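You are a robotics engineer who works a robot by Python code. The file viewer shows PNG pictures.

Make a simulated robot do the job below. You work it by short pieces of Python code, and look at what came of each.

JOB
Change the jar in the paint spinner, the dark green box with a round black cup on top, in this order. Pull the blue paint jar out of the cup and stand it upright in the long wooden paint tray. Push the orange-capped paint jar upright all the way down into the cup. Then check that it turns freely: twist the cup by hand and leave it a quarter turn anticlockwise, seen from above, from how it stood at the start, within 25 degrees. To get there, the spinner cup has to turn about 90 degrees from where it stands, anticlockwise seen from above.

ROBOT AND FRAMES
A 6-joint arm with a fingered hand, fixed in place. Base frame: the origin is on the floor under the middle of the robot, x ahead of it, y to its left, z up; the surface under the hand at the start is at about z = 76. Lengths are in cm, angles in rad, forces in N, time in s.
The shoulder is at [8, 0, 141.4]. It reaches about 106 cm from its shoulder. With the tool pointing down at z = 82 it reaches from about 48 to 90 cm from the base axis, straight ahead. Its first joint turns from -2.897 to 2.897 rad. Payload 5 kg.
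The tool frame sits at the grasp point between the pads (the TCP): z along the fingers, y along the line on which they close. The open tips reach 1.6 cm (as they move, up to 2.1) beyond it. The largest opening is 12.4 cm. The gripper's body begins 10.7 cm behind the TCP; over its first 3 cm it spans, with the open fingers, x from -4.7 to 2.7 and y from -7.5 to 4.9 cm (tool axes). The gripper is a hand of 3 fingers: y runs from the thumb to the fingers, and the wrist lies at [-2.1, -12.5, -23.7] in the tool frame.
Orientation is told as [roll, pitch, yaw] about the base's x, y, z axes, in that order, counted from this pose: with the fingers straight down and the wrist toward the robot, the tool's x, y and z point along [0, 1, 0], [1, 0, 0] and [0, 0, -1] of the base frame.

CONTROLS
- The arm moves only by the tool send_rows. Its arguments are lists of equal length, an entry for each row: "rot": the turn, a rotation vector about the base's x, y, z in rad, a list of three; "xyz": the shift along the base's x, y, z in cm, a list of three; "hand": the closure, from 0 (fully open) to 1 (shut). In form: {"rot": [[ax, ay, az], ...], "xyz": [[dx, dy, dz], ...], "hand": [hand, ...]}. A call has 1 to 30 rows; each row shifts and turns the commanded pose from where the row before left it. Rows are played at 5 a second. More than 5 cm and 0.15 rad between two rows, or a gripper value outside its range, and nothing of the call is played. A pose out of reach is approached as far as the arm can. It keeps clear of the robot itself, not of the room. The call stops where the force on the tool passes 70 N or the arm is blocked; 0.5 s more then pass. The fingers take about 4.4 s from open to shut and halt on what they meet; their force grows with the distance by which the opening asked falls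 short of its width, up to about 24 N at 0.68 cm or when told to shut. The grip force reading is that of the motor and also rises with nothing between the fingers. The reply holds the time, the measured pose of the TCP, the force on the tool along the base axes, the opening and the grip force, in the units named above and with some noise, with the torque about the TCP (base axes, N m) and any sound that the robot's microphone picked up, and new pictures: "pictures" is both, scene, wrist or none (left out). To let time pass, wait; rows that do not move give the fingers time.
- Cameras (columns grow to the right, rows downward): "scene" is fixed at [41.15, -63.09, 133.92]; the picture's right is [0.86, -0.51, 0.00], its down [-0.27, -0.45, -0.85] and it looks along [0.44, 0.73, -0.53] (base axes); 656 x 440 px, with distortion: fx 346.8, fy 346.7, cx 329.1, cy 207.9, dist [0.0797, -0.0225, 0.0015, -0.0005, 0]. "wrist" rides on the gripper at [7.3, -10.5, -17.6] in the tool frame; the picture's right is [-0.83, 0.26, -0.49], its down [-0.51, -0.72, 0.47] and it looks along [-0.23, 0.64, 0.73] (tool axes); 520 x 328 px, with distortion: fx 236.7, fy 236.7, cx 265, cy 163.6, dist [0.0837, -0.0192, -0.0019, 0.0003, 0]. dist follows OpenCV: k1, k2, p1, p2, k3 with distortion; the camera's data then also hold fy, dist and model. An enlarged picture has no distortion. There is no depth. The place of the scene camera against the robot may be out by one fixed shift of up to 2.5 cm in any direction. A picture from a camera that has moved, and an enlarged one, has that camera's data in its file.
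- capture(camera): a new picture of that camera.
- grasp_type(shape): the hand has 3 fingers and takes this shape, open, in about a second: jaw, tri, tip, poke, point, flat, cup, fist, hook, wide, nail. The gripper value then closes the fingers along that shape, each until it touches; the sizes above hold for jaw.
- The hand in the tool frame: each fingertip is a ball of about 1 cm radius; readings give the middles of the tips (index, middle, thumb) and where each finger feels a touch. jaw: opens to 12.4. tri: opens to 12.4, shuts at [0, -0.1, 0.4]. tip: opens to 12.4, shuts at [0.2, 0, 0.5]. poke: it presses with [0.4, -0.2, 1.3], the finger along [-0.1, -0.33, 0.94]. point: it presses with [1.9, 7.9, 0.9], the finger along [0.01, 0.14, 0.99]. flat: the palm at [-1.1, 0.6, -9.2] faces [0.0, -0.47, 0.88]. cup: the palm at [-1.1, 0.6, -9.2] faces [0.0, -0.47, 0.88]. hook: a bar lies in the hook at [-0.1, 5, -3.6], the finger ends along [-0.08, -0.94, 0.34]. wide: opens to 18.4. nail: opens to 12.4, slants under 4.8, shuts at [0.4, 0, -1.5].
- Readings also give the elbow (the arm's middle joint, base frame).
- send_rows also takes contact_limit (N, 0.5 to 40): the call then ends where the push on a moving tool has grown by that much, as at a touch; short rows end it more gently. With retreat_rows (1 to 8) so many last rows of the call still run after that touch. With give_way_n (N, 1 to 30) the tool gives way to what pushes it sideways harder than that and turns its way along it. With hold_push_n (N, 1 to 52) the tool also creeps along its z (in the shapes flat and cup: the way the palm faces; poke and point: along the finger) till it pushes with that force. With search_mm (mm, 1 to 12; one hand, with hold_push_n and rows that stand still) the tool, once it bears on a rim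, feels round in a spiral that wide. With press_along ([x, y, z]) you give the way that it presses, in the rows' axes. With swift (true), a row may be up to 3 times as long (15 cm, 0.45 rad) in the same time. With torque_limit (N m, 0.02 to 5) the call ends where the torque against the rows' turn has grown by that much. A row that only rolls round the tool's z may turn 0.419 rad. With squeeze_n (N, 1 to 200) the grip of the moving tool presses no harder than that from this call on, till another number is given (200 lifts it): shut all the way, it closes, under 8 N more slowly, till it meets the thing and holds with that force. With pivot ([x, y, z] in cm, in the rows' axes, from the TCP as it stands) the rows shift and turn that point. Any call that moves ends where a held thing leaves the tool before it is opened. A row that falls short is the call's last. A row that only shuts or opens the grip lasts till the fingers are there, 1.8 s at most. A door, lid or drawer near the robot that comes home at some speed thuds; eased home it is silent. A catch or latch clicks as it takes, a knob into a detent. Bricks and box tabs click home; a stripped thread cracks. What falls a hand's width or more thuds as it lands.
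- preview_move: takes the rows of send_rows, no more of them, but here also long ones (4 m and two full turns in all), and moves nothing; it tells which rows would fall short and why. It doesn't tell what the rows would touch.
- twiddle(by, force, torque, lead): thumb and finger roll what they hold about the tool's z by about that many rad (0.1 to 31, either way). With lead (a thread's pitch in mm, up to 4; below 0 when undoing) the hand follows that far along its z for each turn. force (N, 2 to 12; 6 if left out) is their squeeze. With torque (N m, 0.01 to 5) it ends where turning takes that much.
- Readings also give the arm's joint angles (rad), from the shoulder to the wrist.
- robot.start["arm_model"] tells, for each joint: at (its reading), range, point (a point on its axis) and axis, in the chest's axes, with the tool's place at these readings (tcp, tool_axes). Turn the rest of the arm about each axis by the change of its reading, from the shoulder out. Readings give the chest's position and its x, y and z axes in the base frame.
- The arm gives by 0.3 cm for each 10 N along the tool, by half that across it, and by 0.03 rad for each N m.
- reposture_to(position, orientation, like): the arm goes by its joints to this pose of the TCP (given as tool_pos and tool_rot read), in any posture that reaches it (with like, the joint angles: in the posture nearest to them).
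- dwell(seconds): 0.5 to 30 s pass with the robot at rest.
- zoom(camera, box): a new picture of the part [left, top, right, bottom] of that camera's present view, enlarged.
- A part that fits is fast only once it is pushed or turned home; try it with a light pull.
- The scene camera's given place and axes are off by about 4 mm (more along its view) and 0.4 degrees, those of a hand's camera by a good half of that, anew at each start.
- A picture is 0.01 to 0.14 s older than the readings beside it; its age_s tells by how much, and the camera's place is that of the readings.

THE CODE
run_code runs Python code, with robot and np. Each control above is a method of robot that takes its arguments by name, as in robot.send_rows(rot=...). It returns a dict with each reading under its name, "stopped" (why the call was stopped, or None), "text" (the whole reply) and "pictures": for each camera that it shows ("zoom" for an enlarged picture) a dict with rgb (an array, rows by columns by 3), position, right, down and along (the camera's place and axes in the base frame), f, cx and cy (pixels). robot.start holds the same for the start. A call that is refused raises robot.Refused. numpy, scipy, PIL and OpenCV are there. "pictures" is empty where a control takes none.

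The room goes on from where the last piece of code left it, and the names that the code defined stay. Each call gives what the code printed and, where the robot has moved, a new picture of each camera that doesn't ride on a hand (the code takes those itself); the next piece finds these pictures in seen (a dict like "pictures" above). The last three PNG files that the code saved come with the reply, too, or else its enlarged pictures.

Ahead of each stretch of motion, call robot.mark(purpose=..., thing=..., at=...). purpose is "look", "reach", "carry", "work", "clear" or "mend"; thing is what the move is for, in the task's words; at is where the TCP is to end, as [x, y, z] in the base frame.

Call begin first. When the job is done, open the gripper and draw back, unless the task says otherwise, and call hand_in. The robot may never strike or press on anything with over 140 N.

Request:
begin()

```text
The code runs in /workdir/runs/start0.
time: 0.0
tool_pos: [64.87, 36.5, 111.66]
tool_rot: [0.0, -0.002, 0.001]
force: [0.0, 0.2, 0.0]
ft_torque: [0.02, -0.01, -0.01]
gripper_width: 12.36
gripper_force: 0.1
shape: jaw
fingertips: [[0.93, 7.11, 0.4], [-1.57, 7.3, 0.45], [0.03, -7.19, 0.17]]
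joint angles: [-0.656, 0.654, 0.0, 1.749, -0.391, -1.843, 0.44]
elbow: [30.52, 17.2, 110.98]
chest position: [0.05, 0.07, 141.32]
chest axes: [[1.0, 0.0004, 0.0], [-0.0004, 1.0, 0.0], [0.0, 0.0, 1.0]]
at 0 s; pictures: scene
```

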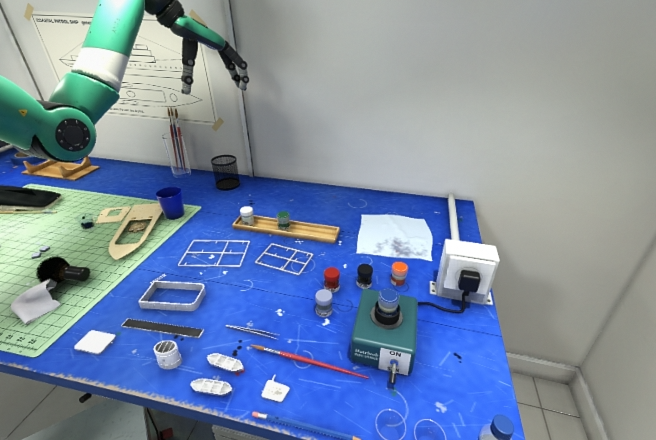

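```python
import json
print(robot.start.keys())
print(robot.start['arm_model'])
print({k:v for k,v in robot.start['pictures']['scene'].items() if k!='rgb'})
z1=robot.zoom(camera='scene',box=[300,240,450,400])
z2=robot.zoom(camera='scene',box=[220,185,360,270])
z3=robot.zoom(camera='scene',box=[350,275,430,345])
print(z1['text'])
print({k:(v if k!='rgb' else v.shape) for k,v in z1['pictures']['zoom'].items()})
```

```text
dict_keys(['stopped', 'text', 'time', 'tool_pos', 'tool_rot', 'force', 'ft_torque', 'gripper_width', 'gripper_force', 'shape', 'fingertips', 'joint angles', 'elbow', 'chest position', 'chest axes', 'pictures', 'arm_model'])
{'at': [-0.65677, 0.65397, 0.0, 1.74882, -0.39113, -1.84289, 0.43982], 'range': [[-2.86234, 2.86234], [-1.15192, 2.16421], [0.0, 0.0], [0.03491, 2.56563], [-2.86234, 2.86234], [-2.00713, 0.95993], [-3.00197, 3.00197]], 'point': [[8.0, -0.01, 10.69], [8.0, -0.01, 0.02], [14.0, 4.62, -9.86], [30.48, 17.33, -30.51], [39.08, 23.96, -24.47], [52.43, 34.25, -5.97], [56.64, 34.25, -11.56]], 'axis': [[0.0, 0.0, -1.0], [0.6106, -0.792, 0.0], [0.0, 0.0, 0.0], [0.6106, -0.792, 0.0], [0.5333, 0.4111, 0.7393], [0.3413, -0.9042, 0.2567], [0.6022, 0.0007, -0.7984]], 'slides': [False, False, False, False, False, False, False], 'tcp': [64.92, 36.39, -29.71], 'tool_axes': [[-0.0015, 1.0, -0.0003], [1.0, 0.0015, 0.0004], [0.0004, -0.0003, -1.0]]}
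{'position': array([ 41.15, -63.09, 133.92]), 'right': array([ 0.858 , -0.5136,  0.    ]), 'down': array([-0.2703, -0.4515, -0.8503]), 'along': array([ 0.4368,  0.7296, -0.5263]), 'f': 346.8, 'cx': 329.1, 'cy': 207.9, 'fy': 346.7, 'dist': array([ 0.0797, -0.0225,  0.0015, -0.0005,  0.    ]), 'model': 'radial', 'age_s': 0.102}
2.85 times; it has an f, cx and cy of its own
{'position': array([ 41.15, -63.09, 133.92]), 'right': array([ 0.858 , -0.5136,  0.    ]), 'down': array([-0.2703, -0.4515, -0.8503]), 'along': array([ 0.4368,  0.7296, -0.5263]), 'f': 987.1, 'cx': 198.9, 'cy': -90.4, 'age_s': 0.102, 'rgb': (444, 656, 3)}
at 0 s; pictures: 002_zoom.png, 003_zoom.png, 004_zoom.png
```

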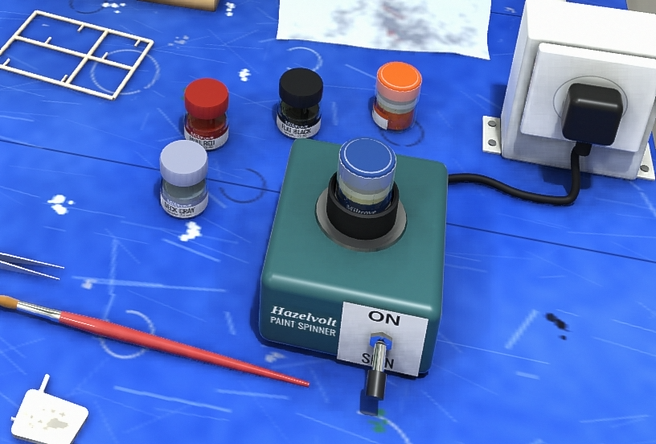

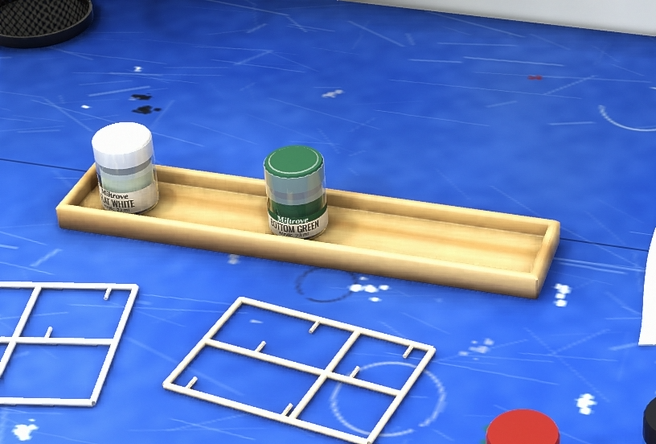

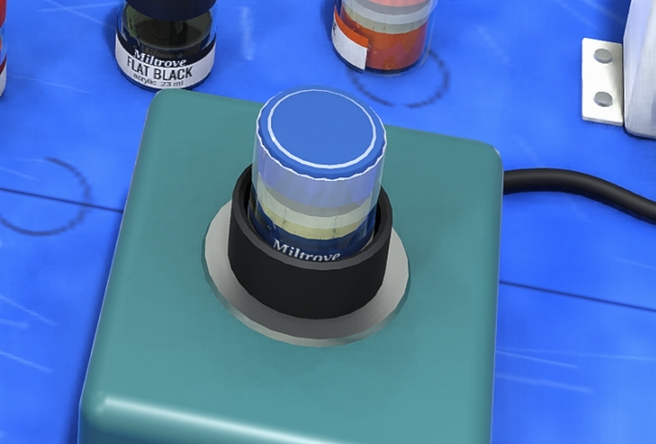

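```python
import cv2
from PIL import Image
from scipy.spatial.transform import Rotation as Rot
np.set_printoptions(precision=3,suppress=True)
def ray(p,u,v):
    if 'dist' in p and p['dist'] is not None:
        K=np.array([[p['f'],0,p['cx']],[0,p.get('fy',p['f']),p['cy']],[0,0,1]])
        x,y=cv2.undistortPoints(np.array([[[u,v]]],float),K,np.array(p['dist'],float))[0,0]
    else:
        x=(u-p['cx'])/p['f'];y=(v-p['cy'])/p['f']
    d=np.array(p['along'])+x*np.array(p['right'])+y*np.array(p['down'])
    return np.array(p['position'],float),d/np.linalg.norm(d)
def atz(p,u,v,z):
    o,d=ray(p,u,v);return o+d*(z-o[2])/d[2]
def proj(p,P):
    P=np.atleast_2d(np.array(P,float))-np.array(p['position'])
    c=np.stack([P@np.array(p['right']),P@np.array(p['down']),P@np.array(p['along'])],1)
    K=np.array([[p['f'],0,p['cx']],[0,p.get('fy',p['f']),p['cy']],[0,0,1]],float)
    d=np.array(p['dist'],float) if 'dist' in p else np.zeros(5)
    return cv2.projectPoints(c,np.zeros(3),np.zeros(3),K,d)[0][:,0]
def save(p,name,s=1):
    im=Image.fromarray(p['rgb'] if isinstance(p,dict) else p)
    if s!=1: im=im.resize((int(im.width*s),int(im.height*s)),Image.LANCZOS)
    im.save(name)
Z1=z1['pictures']['zoom'];Z2=z2['pictures']['zoom'];Z3=z3['pictures']['zoom']
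print('orange base',atz(Z1,393,117,76))
for h in [79,80,81,82]: print('orange top',atz(Z1,399,76,h))
print('box front-left bottom',atz(Z1,261,340,76),'front-right',atz(Z1,430,378,76))
for h in [80,82,84,86,88]: print(h,'top FL',atz(Z1,262,278,h),'FR',atz(Z1,441,312,h),'ring',atz(Z3,307,265,h),'cap',atz(Z3,321,131,h))
print('tray',[atz(Z2,*q,76) for q in [(58,228),(537,298)]])
for h in [77,78]: print([atz(Z2,*q,h) for q in [(56,208),(537,277),(560,222),(100,160)]])
w=robot.capture(camera='wrist');save(w['pictures']['wrist'],'w.png',2)
za=robot.zoom(camera='scene',box=[372,252,428,294]);ZA=za['pictures']['zoom'];save(ZA,'za.png')
s=robot.capture(camera='scene');save(s['pictures']['scene'],'s.png',2)
```

```text
orange base [ 86.234 -19.237  76.   ]
orange top [ 87.502 -18.033  79.   ]
orange top [ 86.658 -18.854  80.   ]
orange top [ 85.814 -19.674  81.   ]
orange top [ 84.97  -20.495  82.   ]
box front-left bottom [ 65.228 -30.779  76.   ] front-right [ 72.883 -38.477  76.   ]
80 top FL [ 66.125 -29.327  80.   ] FR [ 74.323 -37.173  80.   ] ring [ 74.877 -28.624  80.   ] cap [ 78.777 -24.508  80.   ]
82 top FL [ 65.199 -30.579  82.   ] FR [ 73.092 -38.135  82.   ] ring [ 73.626 -29.903  82.   ] cap [ 77.381 -25.939  82.   ]
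84 top FL [ 64.272 -31.832  84.   ] FR [ 71.862 -39.096  84.   ] ring [ 72.375 -31.181  84.   ] cap [ 75.985 -27.37   84.   ]
86 top FL [ 63.346 -33.084  86.   ] FR [ 70.631 -40.057  86.   ] ring [ 71.124 -32.459  86.   ] cap [ 74.59  -28.801  86.   ]
88 top FL [ 62.42  -34.336  88.   ] FR [ 69.401 -41.019  88.   ] ring [ 69.873 -33.738  88.   ] cap [ 73.194 -30.232  88.   ]
tray [array([59.556, 21.649, 76.   ]), array([81.086,  0.606, 76.   ])]
[array([59.796, 22.331, 77.   ]), array([81.435,  1.188, 77.   ]), array([85.538,  5.177, 77.   ]), array([63.912, 26.204, 77.   ])]
[array([59.469, 20.83 , 78.   ]), array([80.728,  0.058, 78.   ]), array([84.758,  3.978, 78.   ]), array([63.512, 24.636, 78.   ])]
at 0 s; pictures: w.png, za.png, s.png
```

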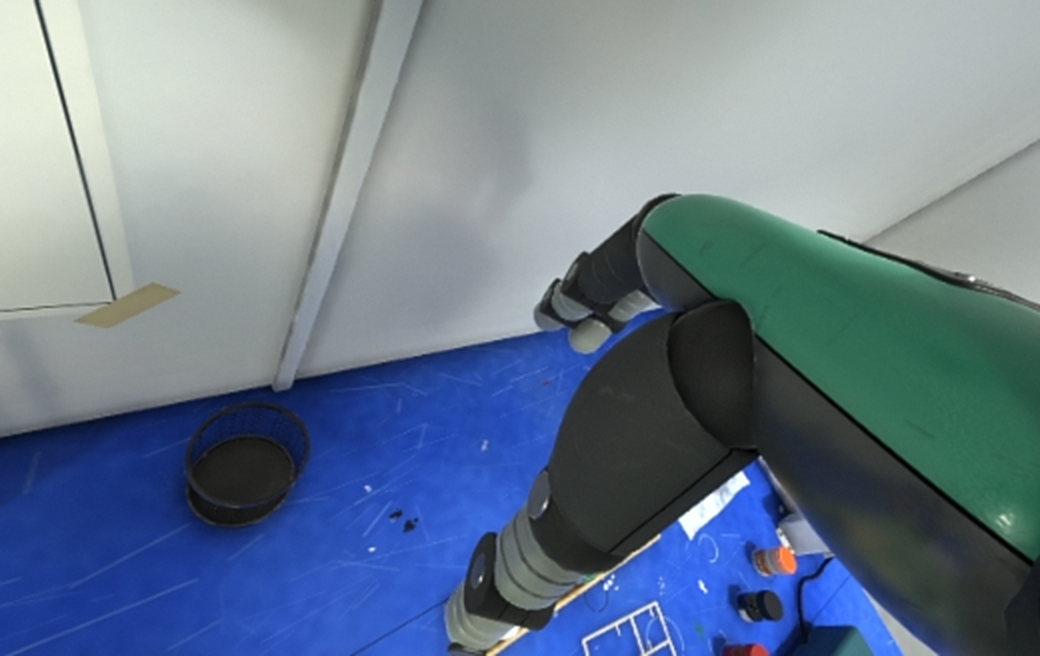

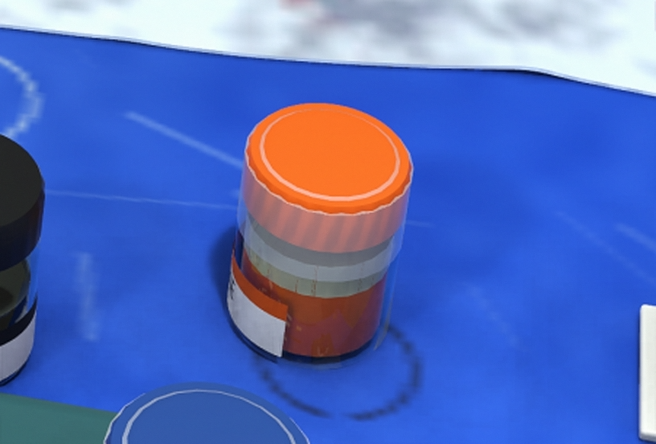

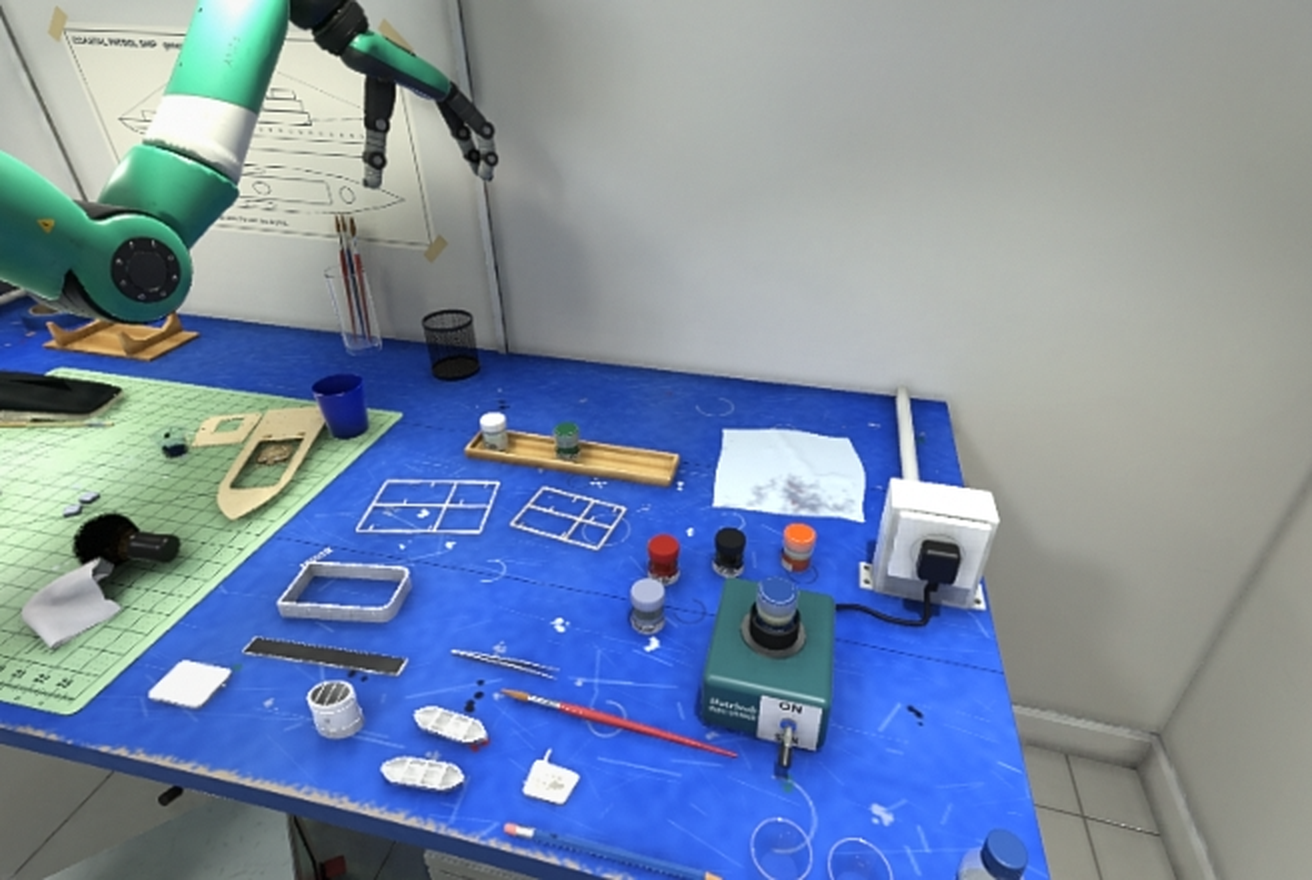

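```python
W0=w['pictures']['wrist'];S0=s['pictures']['scene']
print({k:v for k,v in W0.items() if k!='rgb'})
WA=robot.zoom(camera='wrist',box=[280,235,420,328])['pictures']['zoom'];save(WA,'wa.png',1.5)
WB=robot.zoom(camera='wrist',box=[160,170,300,285])['pictures']['zoom'];save(WB,'wb.png',1.5)
ZH=robot.zoom(camera='scene',box=[165,35,265,102])['pictures']['zoom']
R0=np.array([[0,1,0],[1,0,0],[0,0,-1.]]).T
def Rt(r): return Rot.from_euler('xyz',r['tool_rot']).as_matrix()@R0
def tips(r): return np.array(r['tool_pos'])+np.array(r['fingertips'])@Rt(r).T
T=tips(robot.start);print(T,proj(ZH,T))
im=ZH['rgb'].copy()
for q in proj(ZH,T): cv2.circle(im,tuple(int(round(a)) for a in q),3,(255,0,0),-1)
save(im,'zh.png',1.5)
```

```text
{'position': array([ 54.43,  43.62, 129.17]), 'right': array([ 0.263, -0.829,  0.493]), 'down': array([-0.721, -0.508, -0.47 ]), 'along': array([ 0.641, -0.232, -0.732]), 'f': 236.7, 'cx': 265.0, 'cy': 163.6, 'fy': 236.7, 'dist': array([ 0.084, -0.019, -0.002,  0.   ,  0.   ]), 'model': 'radial', 'age_s': 0.077}
[[ 71.98   37.437 111.274]
 [ 72.172  34.937 111.225]
 [ 57.68   36.523 111.476]] [[484.05  327.726]
 [508.331 340.214]
 [139.18  369.761]]
at 0 s; pictures: wa.png, wb.png, zh.png
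```

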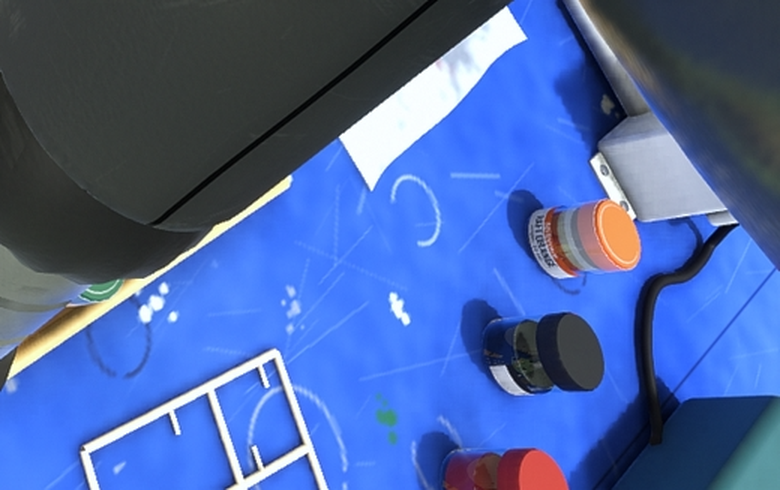

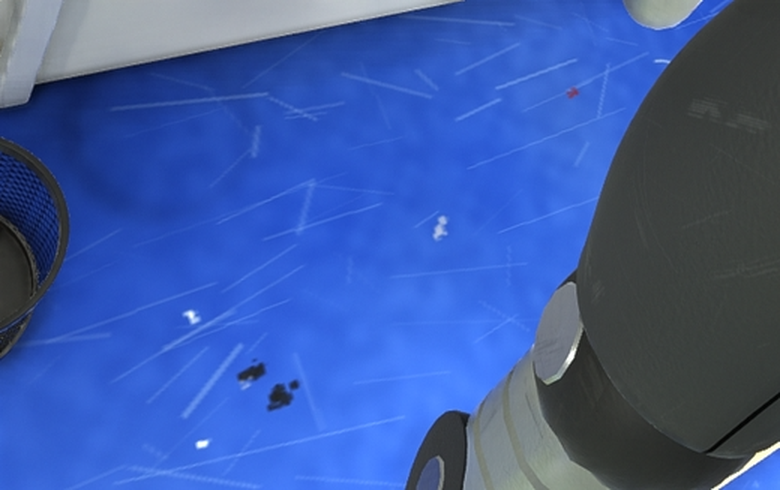

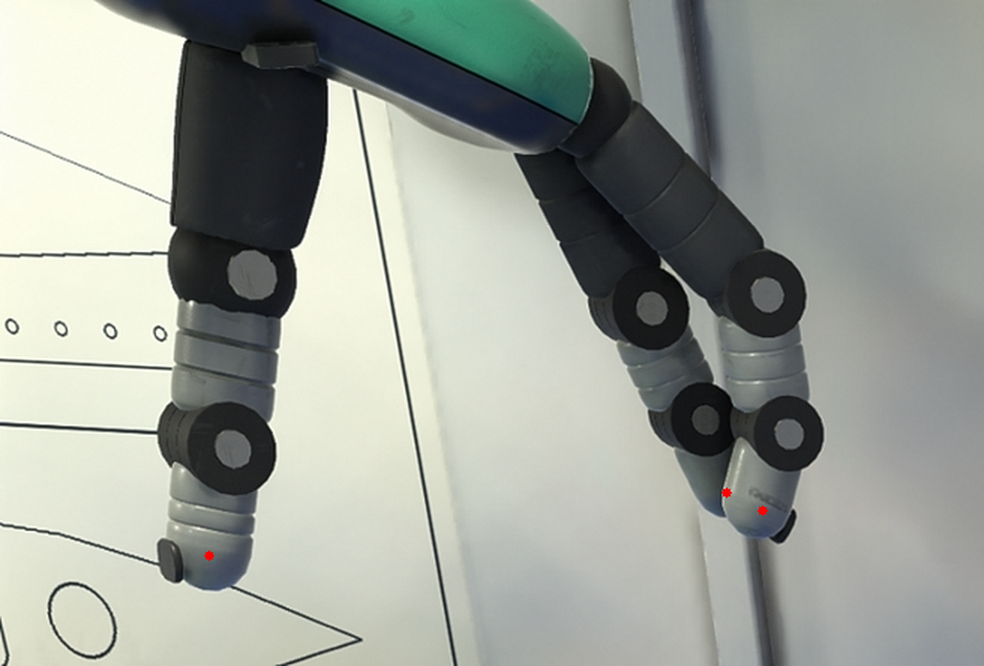

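```python
from scipy.optimize import least_squares
def tri(rs):
    A=np.zeros((3,3));b=np.zeros(3)
    for o,d in rs:
        M=np.eye(3)-np.outer(d,d);A+=M;b+=M@o
    P=np.linalg.solve(A,b)
    return P,[float(np.linalg.norm(np.cross(P-o,d)).round(2)) for o,d in rs]
def sc(q,s): return ((q[0]+.5)/s-.5,(q[1]+.5)/s-.5)
F={'orange':[(WA,sc((619,235),1.5)),(ZA,(329,156))],
'black':[(WA,sc((579,351),1.5)),(Z1,(301,83))],
'spr1':[(WA,sc((277,351),1.5)),(Z2,(434,347))],
'spr2':[(WA,sc((84,448),1.5)),(Z2,(241,298))],
'pap1':[(WA,sc((372,191),1.5)),(Z1,(277,39))],
'pap2':[(WA,sc((527,38),1.5)),(Z1,(489,58))],
't_red':[(WB,sc((573,93),1.5)),(Z2,(536,77))],
't_w1':[(WB,sc((440,228),1.5)),(Z2,(332,94))],
't_b1':[(WB,sc((252,372),1.5)),(Z2,(141,97))],
't_b2':[(WB,sc((280,396),1.5)),(Z2,(144,109))],
't_w2':[(WB,sc((191,317),1.5)),(Z2,(138,69))],
't_w3':[(WA,sc((399,308),1.5)),(Z2,(586,404))]}
for k,v in F.items(): print(k,*tri([ray(p,*q) for p,q in v]))
ZB=robot.zoom(camera='scene',box=[360,282,416,336])['pictures']['zoom'];save(ZB,'zb.png',2)
ZC=robot.zoom(camera='scene',box=[380,225,510,320])['pictures']['zoom'];save(ZC,'zc.png',1.5)
save(ZA,'za.png',2)
```

```text
orange [ 85.271 -19.821  80.908] [0.52, 0.52]
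black [ 78.204 -16.298  80.793] [0.44, 0.44]
spr1 [73.081 -0.97  76.559] [0.41, 0.41]
spr2 [65.887  8.675 76.505] [0.3, 0.3]
pap1 [82.891 -6.504 76.412] [0.46, 0.46]
pap2 [ 97.302 -18.492  76.485] [0.55, 0.55]
t_red [93.654 21.622 76.307] [0.39, 0.39]
t_w1 [80.503 27.111 76.254] [0.27, 0.27]
t_b1 [69.092 33.618 76.264] [0.19, 0.19]
t_b2 [68.65  31.868 76.323] [0.22, 0.22]
t_w2 [70.234 37.473 76.252] [0.24, 0.24]
t_w3 [77.876 -8.842 76.195] [0.43, 0.43]
at 0 s; pictures: zb.png, zc.png, za.png
```

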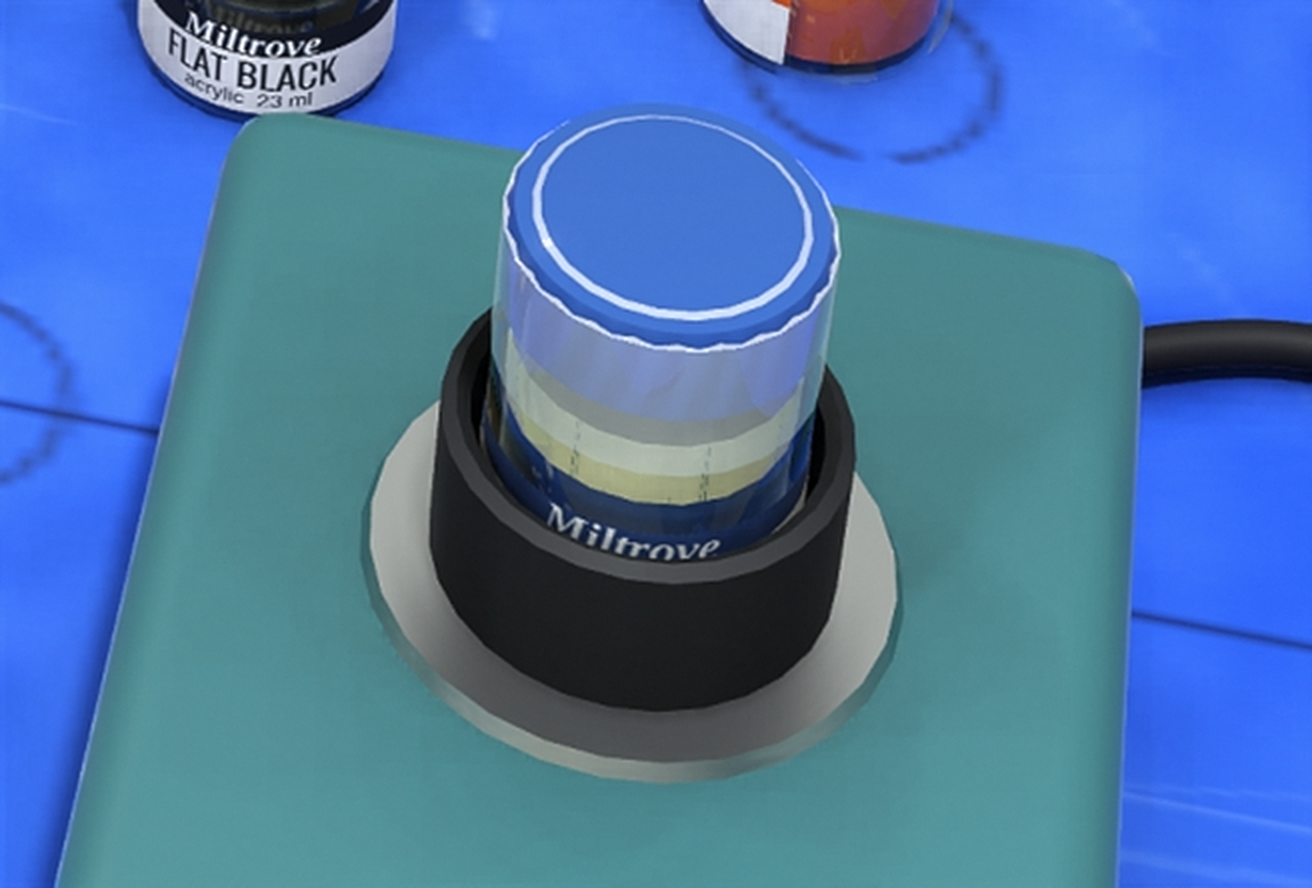

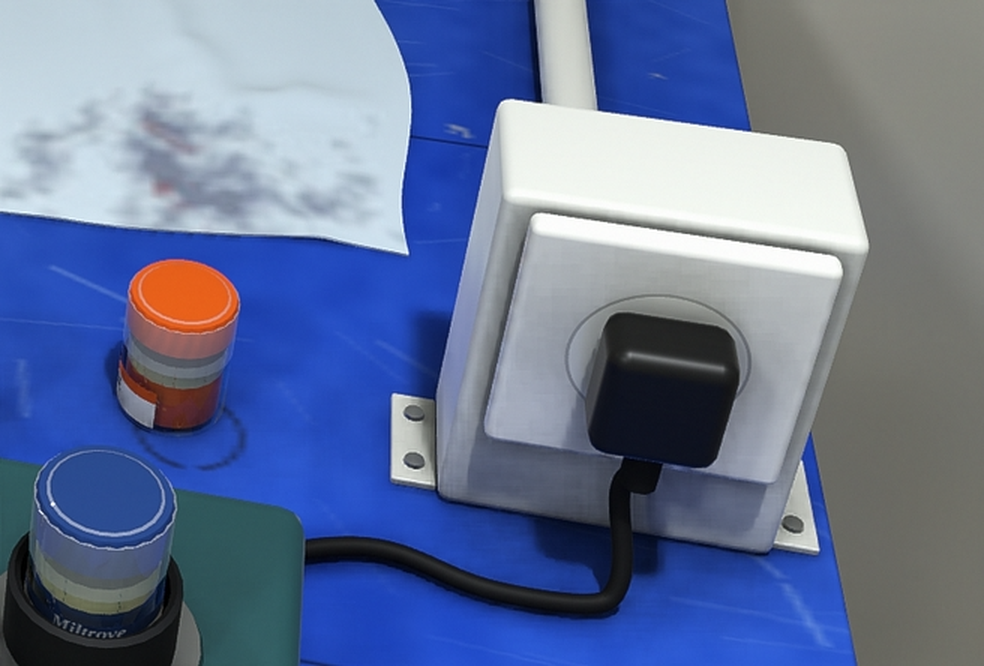

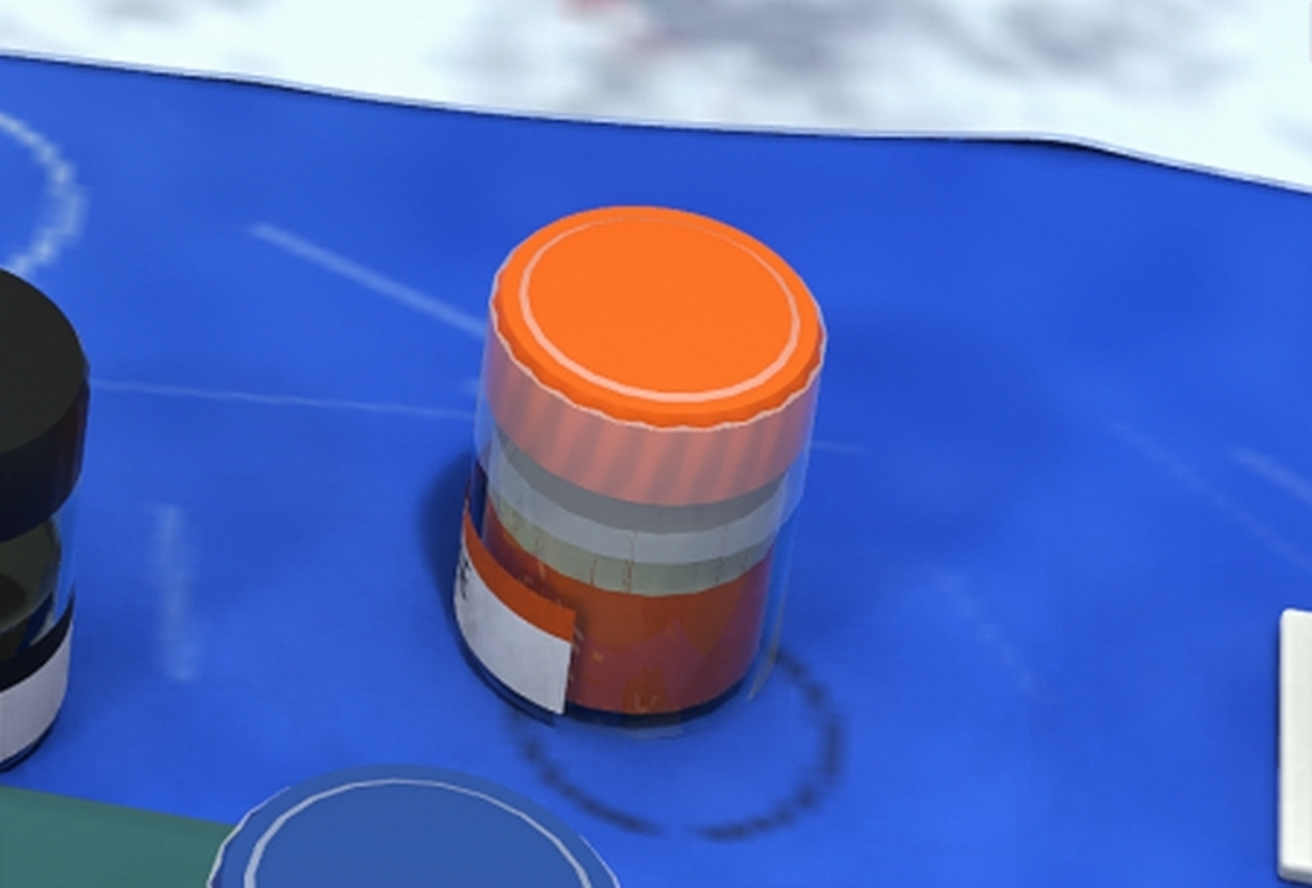

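```python
def fitc(p,pts,z,s=1):
    P=np.array([atz(p,*sc(q,s),z) for q in pts])[:,:2]
    r=least_squares(lambda x:np.linalg.norm(P-x[:2],axis=1)-x[2],[*P.mean(0),2])
    return r.x,np.abs(r.fun).max().round(3)
oring=[(521,290),(540,340),(600,384),(680,398),(760,380),(797,325),(770,265),(700,224),(630,217),(555,240)]
ocap=[(492,300),(520,362),(600,413),(685,429),(770,408),(825,335),(790,260),(720,220),(635,206),(540,232)]
obase=[(456,610),(480,675),(550,724),(640,738),(720,718),(765,670)]
bring=[(537,200),(552,252),(610,300),(690,317),(770,295),(808,232),(785,170),(720,124),(660,116),(580,138)]
bcap=[(503,205),(520,268),(590,327),(695,351),(790,320),(839,240),(820,168),(740,114),(660,103),(560,126)]
cupo=[(441,395),(452,460),(490,520),(560,563),(660,582),(760,565),(830,510),(857,440),(845,395),(470,330)]
cupi=[(458,400),(475,465),(530,528),(660,562),(750,546),(815,495),(838,435)]
cupb=[(431,545),(450,608),(490,655),(560,696),(650,712),(740,697),(800,655),(833,600)]
ring=[(370,520),(385,600),(450,690),(540,740),(650,760),(770,738),(860,670),(895,575),(880,510),(400,445)]
print('oring',fitc(ZA,oring,80.8,2),'ocap',fitc(ZA,ocap,80.7,2),'obase',fitc(ZA,obase,76.1,2))
for z in [86,87,88,89,90]: print(z,fitc(ZB,bring,z,2),fitc(ZB,bcap,z-.1,2))
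for z in [84,85,86,87]: print(z,'cup',fitc(ZB,cupo,z,2),fitc(ZB,cupi,z,2))
for z in [82,83,84,85]: print(z,'cupb',fitc(ZB,cupb,z,2),fitc(ZB,ring,z,2))
print('socket',atz(ZC,*sc((440,498),1.5),76.2),atz(ZC,*sc((770,553),1.5),76.2))
for z in (85,86,87,88): print(atz(ZC,*sc((503,200),1.5),z),atz(ZC,*sc((500,100),1.5),z))
```

```text
oring (array([ 86.11 , -19.446,   1.472]), np.float64(0.034)) ocap (array([ 86.105, -19.471,   1.781]), np.float64(0.053)) obase (array([ 86.066, -19.43 ,   1.71 ]), np.float64(0.024))
86 (array([ 74.694, -28.702,   1.524]), np.float64(0.058)) (array([ 74.687, -28.717,   1.894]), np.float64(0.081))
87 (array([ 73.994, -29.42 ,   1.493]), np.float64(0.057)) (array([ 73.989, -29.433,   1.854]), np.float64(0.08))
88 (array([ 73.294, -30.138,   1.461]), np.float64(0.056)) (array([ 73.29 , -30.149,   1.815]), np.float64(0.078))
89 (array([ 72.594, -30.855,   1.429]), np.float64(0.055)) (array([ 72.592, -30.865,   1.775]), np.float64(0.076))
90 (array([ 71.894, -31.573,   1.397]), np.float64(0.053)) (array([ 71.893, -31.58 ,   1.736]), np.float64(0.074))
84 cup (array([ 73.812, -29.579,   2.303]), np.float64(0.068)) (array([ 73.854, -29.497,   2.108]), np.float64(0.078))
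85 cup (array([ 73.157, -30.25 ,   2.257]), np.float64(0.067)) (array([ 73.199, -30.17 ,   2.066]), np.float64(0.076))
86 cup (array([ 72.503, -30.922,   2.211]), np.float64(0.065)) (array([ 72.544, -30.842,   2.024]), np.float64(0.075))
87 cup (array([ 71.849, -31.593,   2.165]), np.float64(0.064)) (array([ 71.889, -31.515,   1.981]), np.float64(0.073))
82 cupb (array([ 73.749, -29.648,   2.277]), np.float64(0.033)) (array([ 73.767, -29.629,   2.951]), np.float64(0.064))
83 cupb (array([ 73.121, -30.292,   2.233]), np.float64(0.032)) (array([ 73.139, -30.274,   2.894]), np.float64(0.063))
84 cupb (array([ 72.494, -30.936,   2.189]), np.float64(0.032)) (array([ 72.511, -30.918,   2.837]), np.float64(0.062))
85 cupb (array([ 71.866, -31.58 ,   2.146]), np.float64(0.031)) (array([ 71.883, -31.563,   2.78 ]), np.float64(0.06))
socket [ 90.504 -27.347  76.2  ] [ 97.59  -34.277  76.2  ]
[ 93.998 -24.669  85.   ] [ 97.857 -20.905  85.   ]
[ 92.918 -25.454  86.   ] [ 96.698 -21.767  86.   ]
[ 91.837 -26.24   87.   ] [ 95.539 -22.629  87.   ]
[ 90.757 -27.025  88.   ] [ 94.379 -23.492  88.   ]
at 0 s; pictures: none, as the robot has not moved
```

```python
AM=robot.start['arm_model'];CH=np.array([0,0,141.37])
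def fk(q):
    R=np.eye(3);t=np.zeros(3);pts=[]
    for i in range(7):
        a=np.array(AM['axis'][i]);p=np.array(AM['point'][i]);pts.append(R@p+t+CH)
        if np.linalg.norm(a)<.1: continue
        Ri=Rot.from_rotvec(a/np.linalg.norm(a)*(q[i]-AM['at'][i])).as_matrix()
        t=R@(p-Ri@p)+t;R=R@Ri
    return R@np.array(AM['tcp'])+t+CH,R@np.array(AM['tool_axes']).T,pts
idx=[0,1,3,4,5,6];RG=np.array(AM['range'])[idx]
def ik(P,yaw,q0=None):
    Rd=Rot.from_euler('z',yaw).as_matrix()@R0
    def full(x): q=np.zeros(7);q[idx]=x;return q
    def f(x):
        p,R,_=fk(full(x));return np.r_[p-P,30*Rot.from_matrix(R@Rd.T).as_rotvec()]
    r=least_squares(f,np.array(q0 if q0 is not None else AM['at'])[idx],bounds=(RG[:,0],RG[:,1]))
    return full(r.x),np.linalg.norm(r.fun).round(2),fk(full(r.x))[2][3]
for nm,P in [('cup',[73,-30.3,85]),('cup hi',[73,-30.3,92]),('orange',[85.6,-19.7,80.6]),('tray',[78,7,81])]:
    for y in [-90,-75,-60,-45,-30,-15,0,15,30,45,60]:
        print(nm,y,*ik(np.array(P),np.radians(y)))
```

```text
cup -90 [ 0.276  0.654  0.     0.967 -0.623 -1.447  1.319] 0.0 [ 35.316  -7.739 110.858]
cup -75 [ 0.305  0.565  0.     1.12  -0.549 -1.339  1.038] 0.0 [ 32.404  -7.679 108.47 ]
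cup -60 [ 0.346  0.505  0.     1.221 -0.424 -1.233  0.741] 0.0 [ 30.137  -7.994 106.976]
cup -45 [ 0.398  0.471  0.     1.276 -0.252 -1.15   0.42 ] 0.0 [ 28.622  -8.669 106.207]
cup -30 [ 0.454  0.466  0.     1.284 -0.047 -1.106  0.077] 0.0 [ 27.937  -9.723 106.087]
cup -15 [ 0.507  0.489  0.     1.247  0.164 -1.11  -0.271] 0.0 [ 28.092 -11.172 106.607]
cup 0 [ 0.553  0.539  0.     1.164  0.353 -1.157 -0.605] 0.0 [ 29.032 -12.991 107.815]
cup 15 [ 0.587  0.617  0.     1.031  0.5   -1.23  -0.917] 0.0 [ 30.689 -15.099 109.837]
cup 30 [ 0.607  0.726  0.     0.838  0.599 -1.306 -1.215] 0.0 [ 33.056 -17.412 112.974]
cup 45 [ 0.614  0.895  0.     0.516  0.655 -1.34  -1.531] 0.0 [ 36.496 -20.079 118.513]
cup 60 [ 0.607  1.057  0.     0.202  0.658 -1.339 -1.832] 1.53 [ 39.296 -21.713 124.43 ]
cup hi -90 [ 0.276  0.662  0.     1.143 -0.618 -1.596  1.212] 0.0 [ 35.542  -7.803 111.078]
cup hi -75 [ 0.305  0.585  0.     1.278 -0.535 -1.491  0.945] 0.0 [ 33.     -7.867 108.965]
cup hi -60 [ 0.346  0.53   0.     1.37  -0.405 -1.393  0.669] 0.0 [ 30.954  -8.289 107.586]
cup hi -45 [ 0.398  0.5    0.     1.421 -0.237 -1.318  0.375] 0.0 [ 29.539  -9.054 106.859]
cup hi -30 [ 0.454  0.495  0.     1.429 -0.044 -1.279  0.069] 0.0 [ 28.85  -10.167 106.746]
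cup hi -15 [ 0.507  0.516  0.     1.394  0.153 -1.282 -0.242] 0.0 [ 28.903 -11.624 107.239]
cup hi 0 [ 0.553  0.561  0.     1.317  0.332 -1.322 -0.543] 0.0 [ 29.654 -13.375 108.366]
cup hi 15 [ 0.587  0.63   0.     1.199  0.477 -1.389 -0.83 ] 0.0 [ 31.025 -15.322 110.189]
cup hi 30 [ 0.607  0.721  0.     1.035  0.579 -1.466 -1.106] 0.0 [ 32.951 -17.338 112.837]
cup hi 45 [ 0.614  0.84   0.     0.814  0.635 -1.535 -1.384] 0.0 [ 35.431 -19.328 116.643]
cup hi 60 [ 0.608  1.031  0.     0.437  0.643 -1.54  -1.7  ] 0.0 [ 38.892 -21.502 123.449]
orange -90 [ 0.104  1.008  0.     0.202 -0.69  -1.135  1.727] 4.53 [ 45.01   -3.877 122.591]
orange -75 [ 0.118  0.997  0.     0.202 -0.703 -1.005  1.513] 2.43 [ 44.739  -4.365 122.17 ]
orange -60 [ 0.143  0.988  0.     0.202 -0.666 -0.863  1.262] 0.58 [ 44.453  -5.265 121.854]
orange -45 [ 0.182  0.835  0.     0.51  -0.473 -0.847  0.83 ] 0.0 [ 40.867  -6.047 116.462]
orange -30 [ 0.229  0.776  0.     0.623 -0.249 -0.79   0.415] 0.0 [ 39.066  -7.233 114.542]
orange -15 [ 0.278  0.782  0.     0.612  0.014 -0.748 -0.023] 0.0 [ 38.819  -8.787 114.72 ]
orange 0 [ 0.324  0.857  0.     0.465  0.293 -0.724 -0.484] 0.0 [ 40.213 -10.803 117.225]
orange 15 [ 0.36   0.989  0.     0.202  0.559 -0.707 -0.959] 0.91 [ 42.504 -12.97  121.906]
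orange 30 [ 0.382  0.999  0.     0.202  0.662 -0.83  -1.261] 2.82 [ 42.362 -13.824 122.244]
orange 45 [ 0.394  1.01   0.     0.202  0.698 -0.957 -1.502] 4.95 [ 42.401 -14.317 122.682]
orange 60 [ 0.396  1.024  0.     0.202  0.691 -1.078 -1.712] 7.15 [ 42.601 -14.487 123.188]
tray -90 [-0.279  0.995  0.     0.202 -0.623 -1.42   2.014] 0.66 [ 43.546  10.171 122.129]
tray -75 [-0.279  0.761  0.     0.662 -0.65  -1.463  1.673] 0.0 [ 38.271   8.661 114.067]
tray -60 [-0.264  0.626  0.     0.908 -0.633 -1.386  1.384] 0.0 [ 34.553   7.184 110.065]
tray -45 [-0.236  0.532  0.     1.068 -0.566 -1.275  1.099] 0.0 [ 31.782   5.71  107.629]
tray -30 [-0.194  0.468  0.     1.173 -0.446 -1.163  0.796] 0.0 [ 29.824   4.28  106.128]
tray -15 [-0.142  0.432  0.     1.23  -0.273 -1.071  0.461] 0.0 [ 28.748   2.954 105.351]
tray 0 [-0.085  0.425  0.     1.241 -0.06  -1.022  0.099] 0.0 [ 28.635   1.745 105.207]
tray 15 [-0.029  0.447  0.     1.206  0.163 -1.026 -0.272] 0.0 [ 29.505   0.626 105.68 ]
tray 30 [ 0.018  0.498  0.     1.124  0.36  -1.077 -0.625] 0.0 [ 31.305  -0.424 106.824]
tray 45 [ 0.053  0.578  0.     0.991  0.511 -1.155 -0.949] 0.0 [ 33.94   -1.384 108.781]
tray 60 [ 0.074  0.69   0.     0.793  0.612 -1.234 -1.255] 0.0 [ 37.391  -2.189 111.903]
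at 0 s; pictures: none, as the robot has not moved
```

```python
ST={'p':np.array([64.9,36.45,111.66]),'yaw':0.0,'hand':0.0}
def prof(n,a=0.25):
    t=(np.arange(n)+.5)/n
    v=np.sin(np.minimum(1,np.minimum(t,1-t)/a)*np.pi/2)
    return np.r_[0,np.cumsum(v)/v.sum()]
def show(r):
    print({k:r[k] for k in r if k not in('text','pictures','chest position','chest axes','elbow')})
def mkrows(P,yaw=None,hand=None,n=10,ctrl=(),yfrac=(0,1),hfrac=(0,1)):
    yaw=ST['yaw'] if yaw is None else yaw;hand=ST['hand'] if hand is None else hand
    C=np.array([ST['p'],*ctrl,P],float);u=np.linspace(0,1,400)
    from scipy.special import comb
    m=len(C)-1;B=sum(comb(m,i)*(u**i*(1-u)**(m-i))[:,None]*C[i] for i in range(m+1))
    L=np.r_[0,np.cumsum(np.linalg.norm(np.diff(B,axis=0),axis=1))]+u*1e-9
    s=prof(n);X=np.stack([np.interp(s*L[-1],L,B[:,i]) for i in range(3)],1)
    Y=ST['yaw']+(yaw-ST['yaw'])*np.clip((s-yfrac[0])/(yfrac[1]-yfrac[0]),0,1)
    H=ST['hand']+(hand-ST['hand'])*np.clip((np.arange(1,n+1)/n-hfrac[0])/(hfrac[1]-hfrac[0]),0,1)
    return dict(rot=[[0,0,float(a)] for a in np.diff(Y)],xyz=np.diff(X,axis=0).tolist(),hand=np.clip(H,0,1).tolist()),dict(p=np.array(P,float),yaw=yaw,hand=hand)
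def go(P,yaw=None,hand=None,n=10,ctrl=(),yfrac=(0,1),hfrac=(0,1),**kw):
    global last
    rows,new=mkrows(P,yaw,hand,n,ctrl,yfrac,hfrac)
    last=r=robot.send_rows(**rows,**kw);ST.update(new)
    if r['stopped']: ST['p']=np.array(r['tool_pos']);ST['yaw']=r['tool_rot'][2]
    show(r);return r
def hw(w): return 1-w/12.4
robot.mark(purpose='reach',thing='blue paint jar',at=[73,-30.3,87.6])
r=go([72.9,-30.3,96],np.radians(-25),hw(7),n=22,ctrl=[[72.2,-24,108]])
W1=robot.capture(camera='wrist')['pictures']['wrist'];save(W1,'w.png',2)
c=proj(W1,[73,-30.3,86])[0];print(c)
W1z=robot.zoom(camera='wrist',box=[int(c[0]-60),int(c[1]-38),int(c[0]+60),int(c[1]+38)])['pictures']['zoom'];save(W1z,'wz.png',2)
H1=robot.zoom(camera='scene',box=[315,205,465,330])['pictures']['zoom'];r1=r
im=H1['rgb'].copy()
for q in proj(H1,tips(r)): cv2.circle(im,tuple(int(round(a)) for a in q),2,(255,0,0),-1)
save(im,'zh.png',2)
```

```text
{'stopped': None, 'time': 4.9, 'tool_pos': [73.05, -30.35, 95.99], 'tool_rot': [0.001, 0.001, -0.43], 'force': [1.3, -0.4, 0.7], 'ft_torque': [0.03, 0.01, -0.01], 'gripper_width': 7.05, 'gripper_force': 0.1, 'shape': 'jaw', 'fingertips': [[0.8, 4.47, 0.5], [-1.54, 4.54, 0.58], [0.03, -4.55, 0.33]], 'joint angles': [0.476, 0.529, 0.0, 1.485, 0.03, -1.368, -0.042], "joints allow a turn about the tool's z of": [1.92, -1.571]}
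[224.717 239.818]
at 5 s; pictures: scene, w.png, wz.png, zh.png
```

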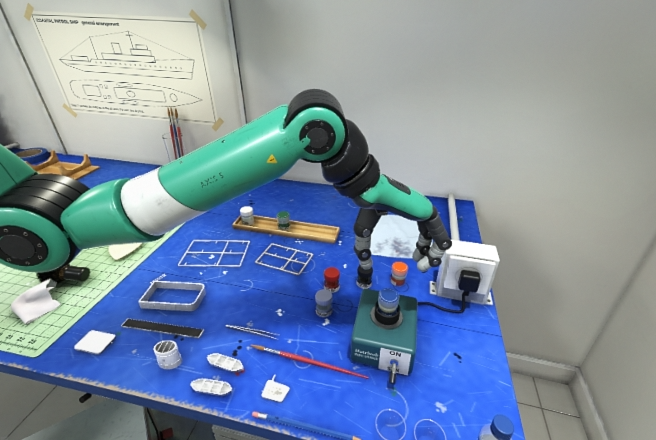

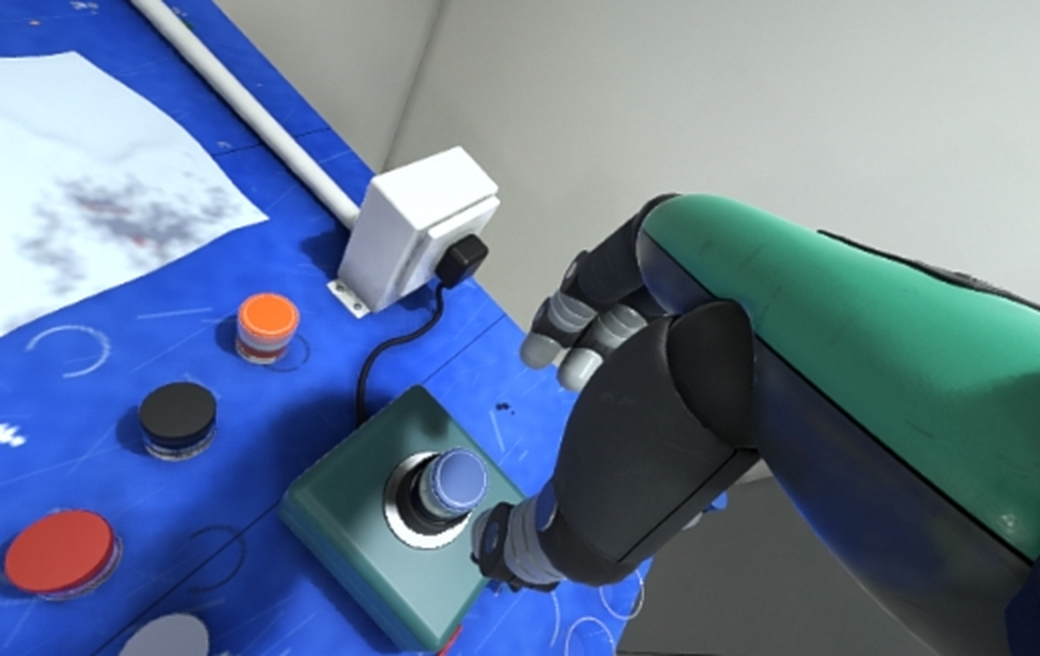

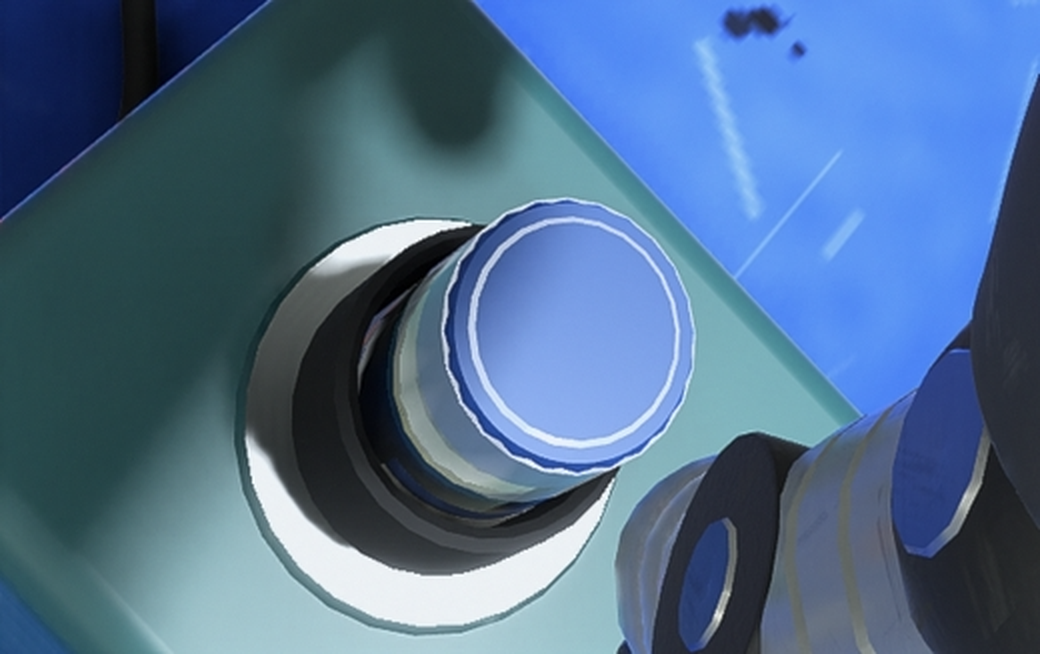

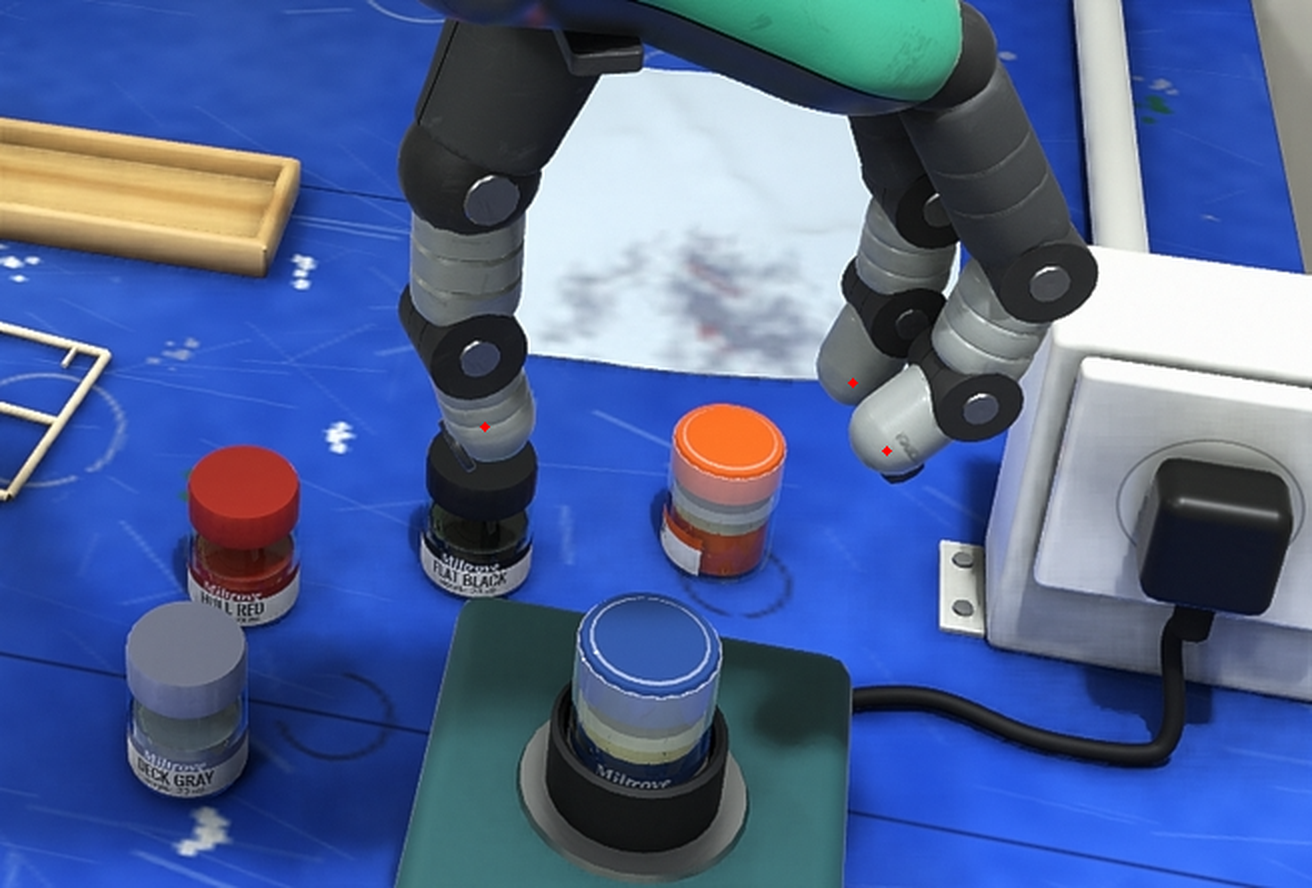

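```python
W1a=robot.zoom(camera='wrist',box=[60,95,260,235])['pictures']['zoom'];save(W1a,'wa.png',2)
W1b=robot.zoom(camera='wrist',box=[104,140,194,197])['pictures']['zoom'];save(W1b,'wb.png',2)
W1c=robot.zoom(camera='wrist',box=[235,150,335,213])['pictures']['zoom']
im=W1c['rgb'].copy()
for q in proj(W1c,tips(r)): cv2.circle(im,tuple(int(round(a)) for a in q),2,(255,0,0),-1)
save(im,'wc.png',2)
bring1=[(472,315),(485,378),(530,430),(585,444),(645,415),(677,345),(660,272),(615,228),(570,219),(500,250)]
for z in [87,88,89]: print(z,fitc(W1z,bring1,z,2))
print(W1['position'],W1z['position'],W1a['position'],W1b['position'],W1c['position'])
print(W1['along'],W1z['along'],W1a['along'],W1b['along'],W1c['along'])
```

```text
87 (array([ 72.917, -30.676,   1.48 ]), np.float64(0.019))
88 (array([ 72.675, -30.25 ,   1.424]), np.float64(0.018))
89 (array([ 72.433, -29.825,   1.368]), np.float64(0.017))
[ 66.51 -19.41 113.49] [ 66.51 -19.41 113.49] [ 66.51 -19.41 113.49] [ 66.51 -19.41 113.49] [ 66.51 -19.41 113.49]
[ 0.486 -0.477 -0.732] [ 0.486 -0.477 -0.732] [ 0.486 -0.477 -0.732] [ 0.486 -0.477 -0.732] [ 0.486 -0.477 -0.732]
at 5 s; pictures: wa.png, wb.png, wc.png
```

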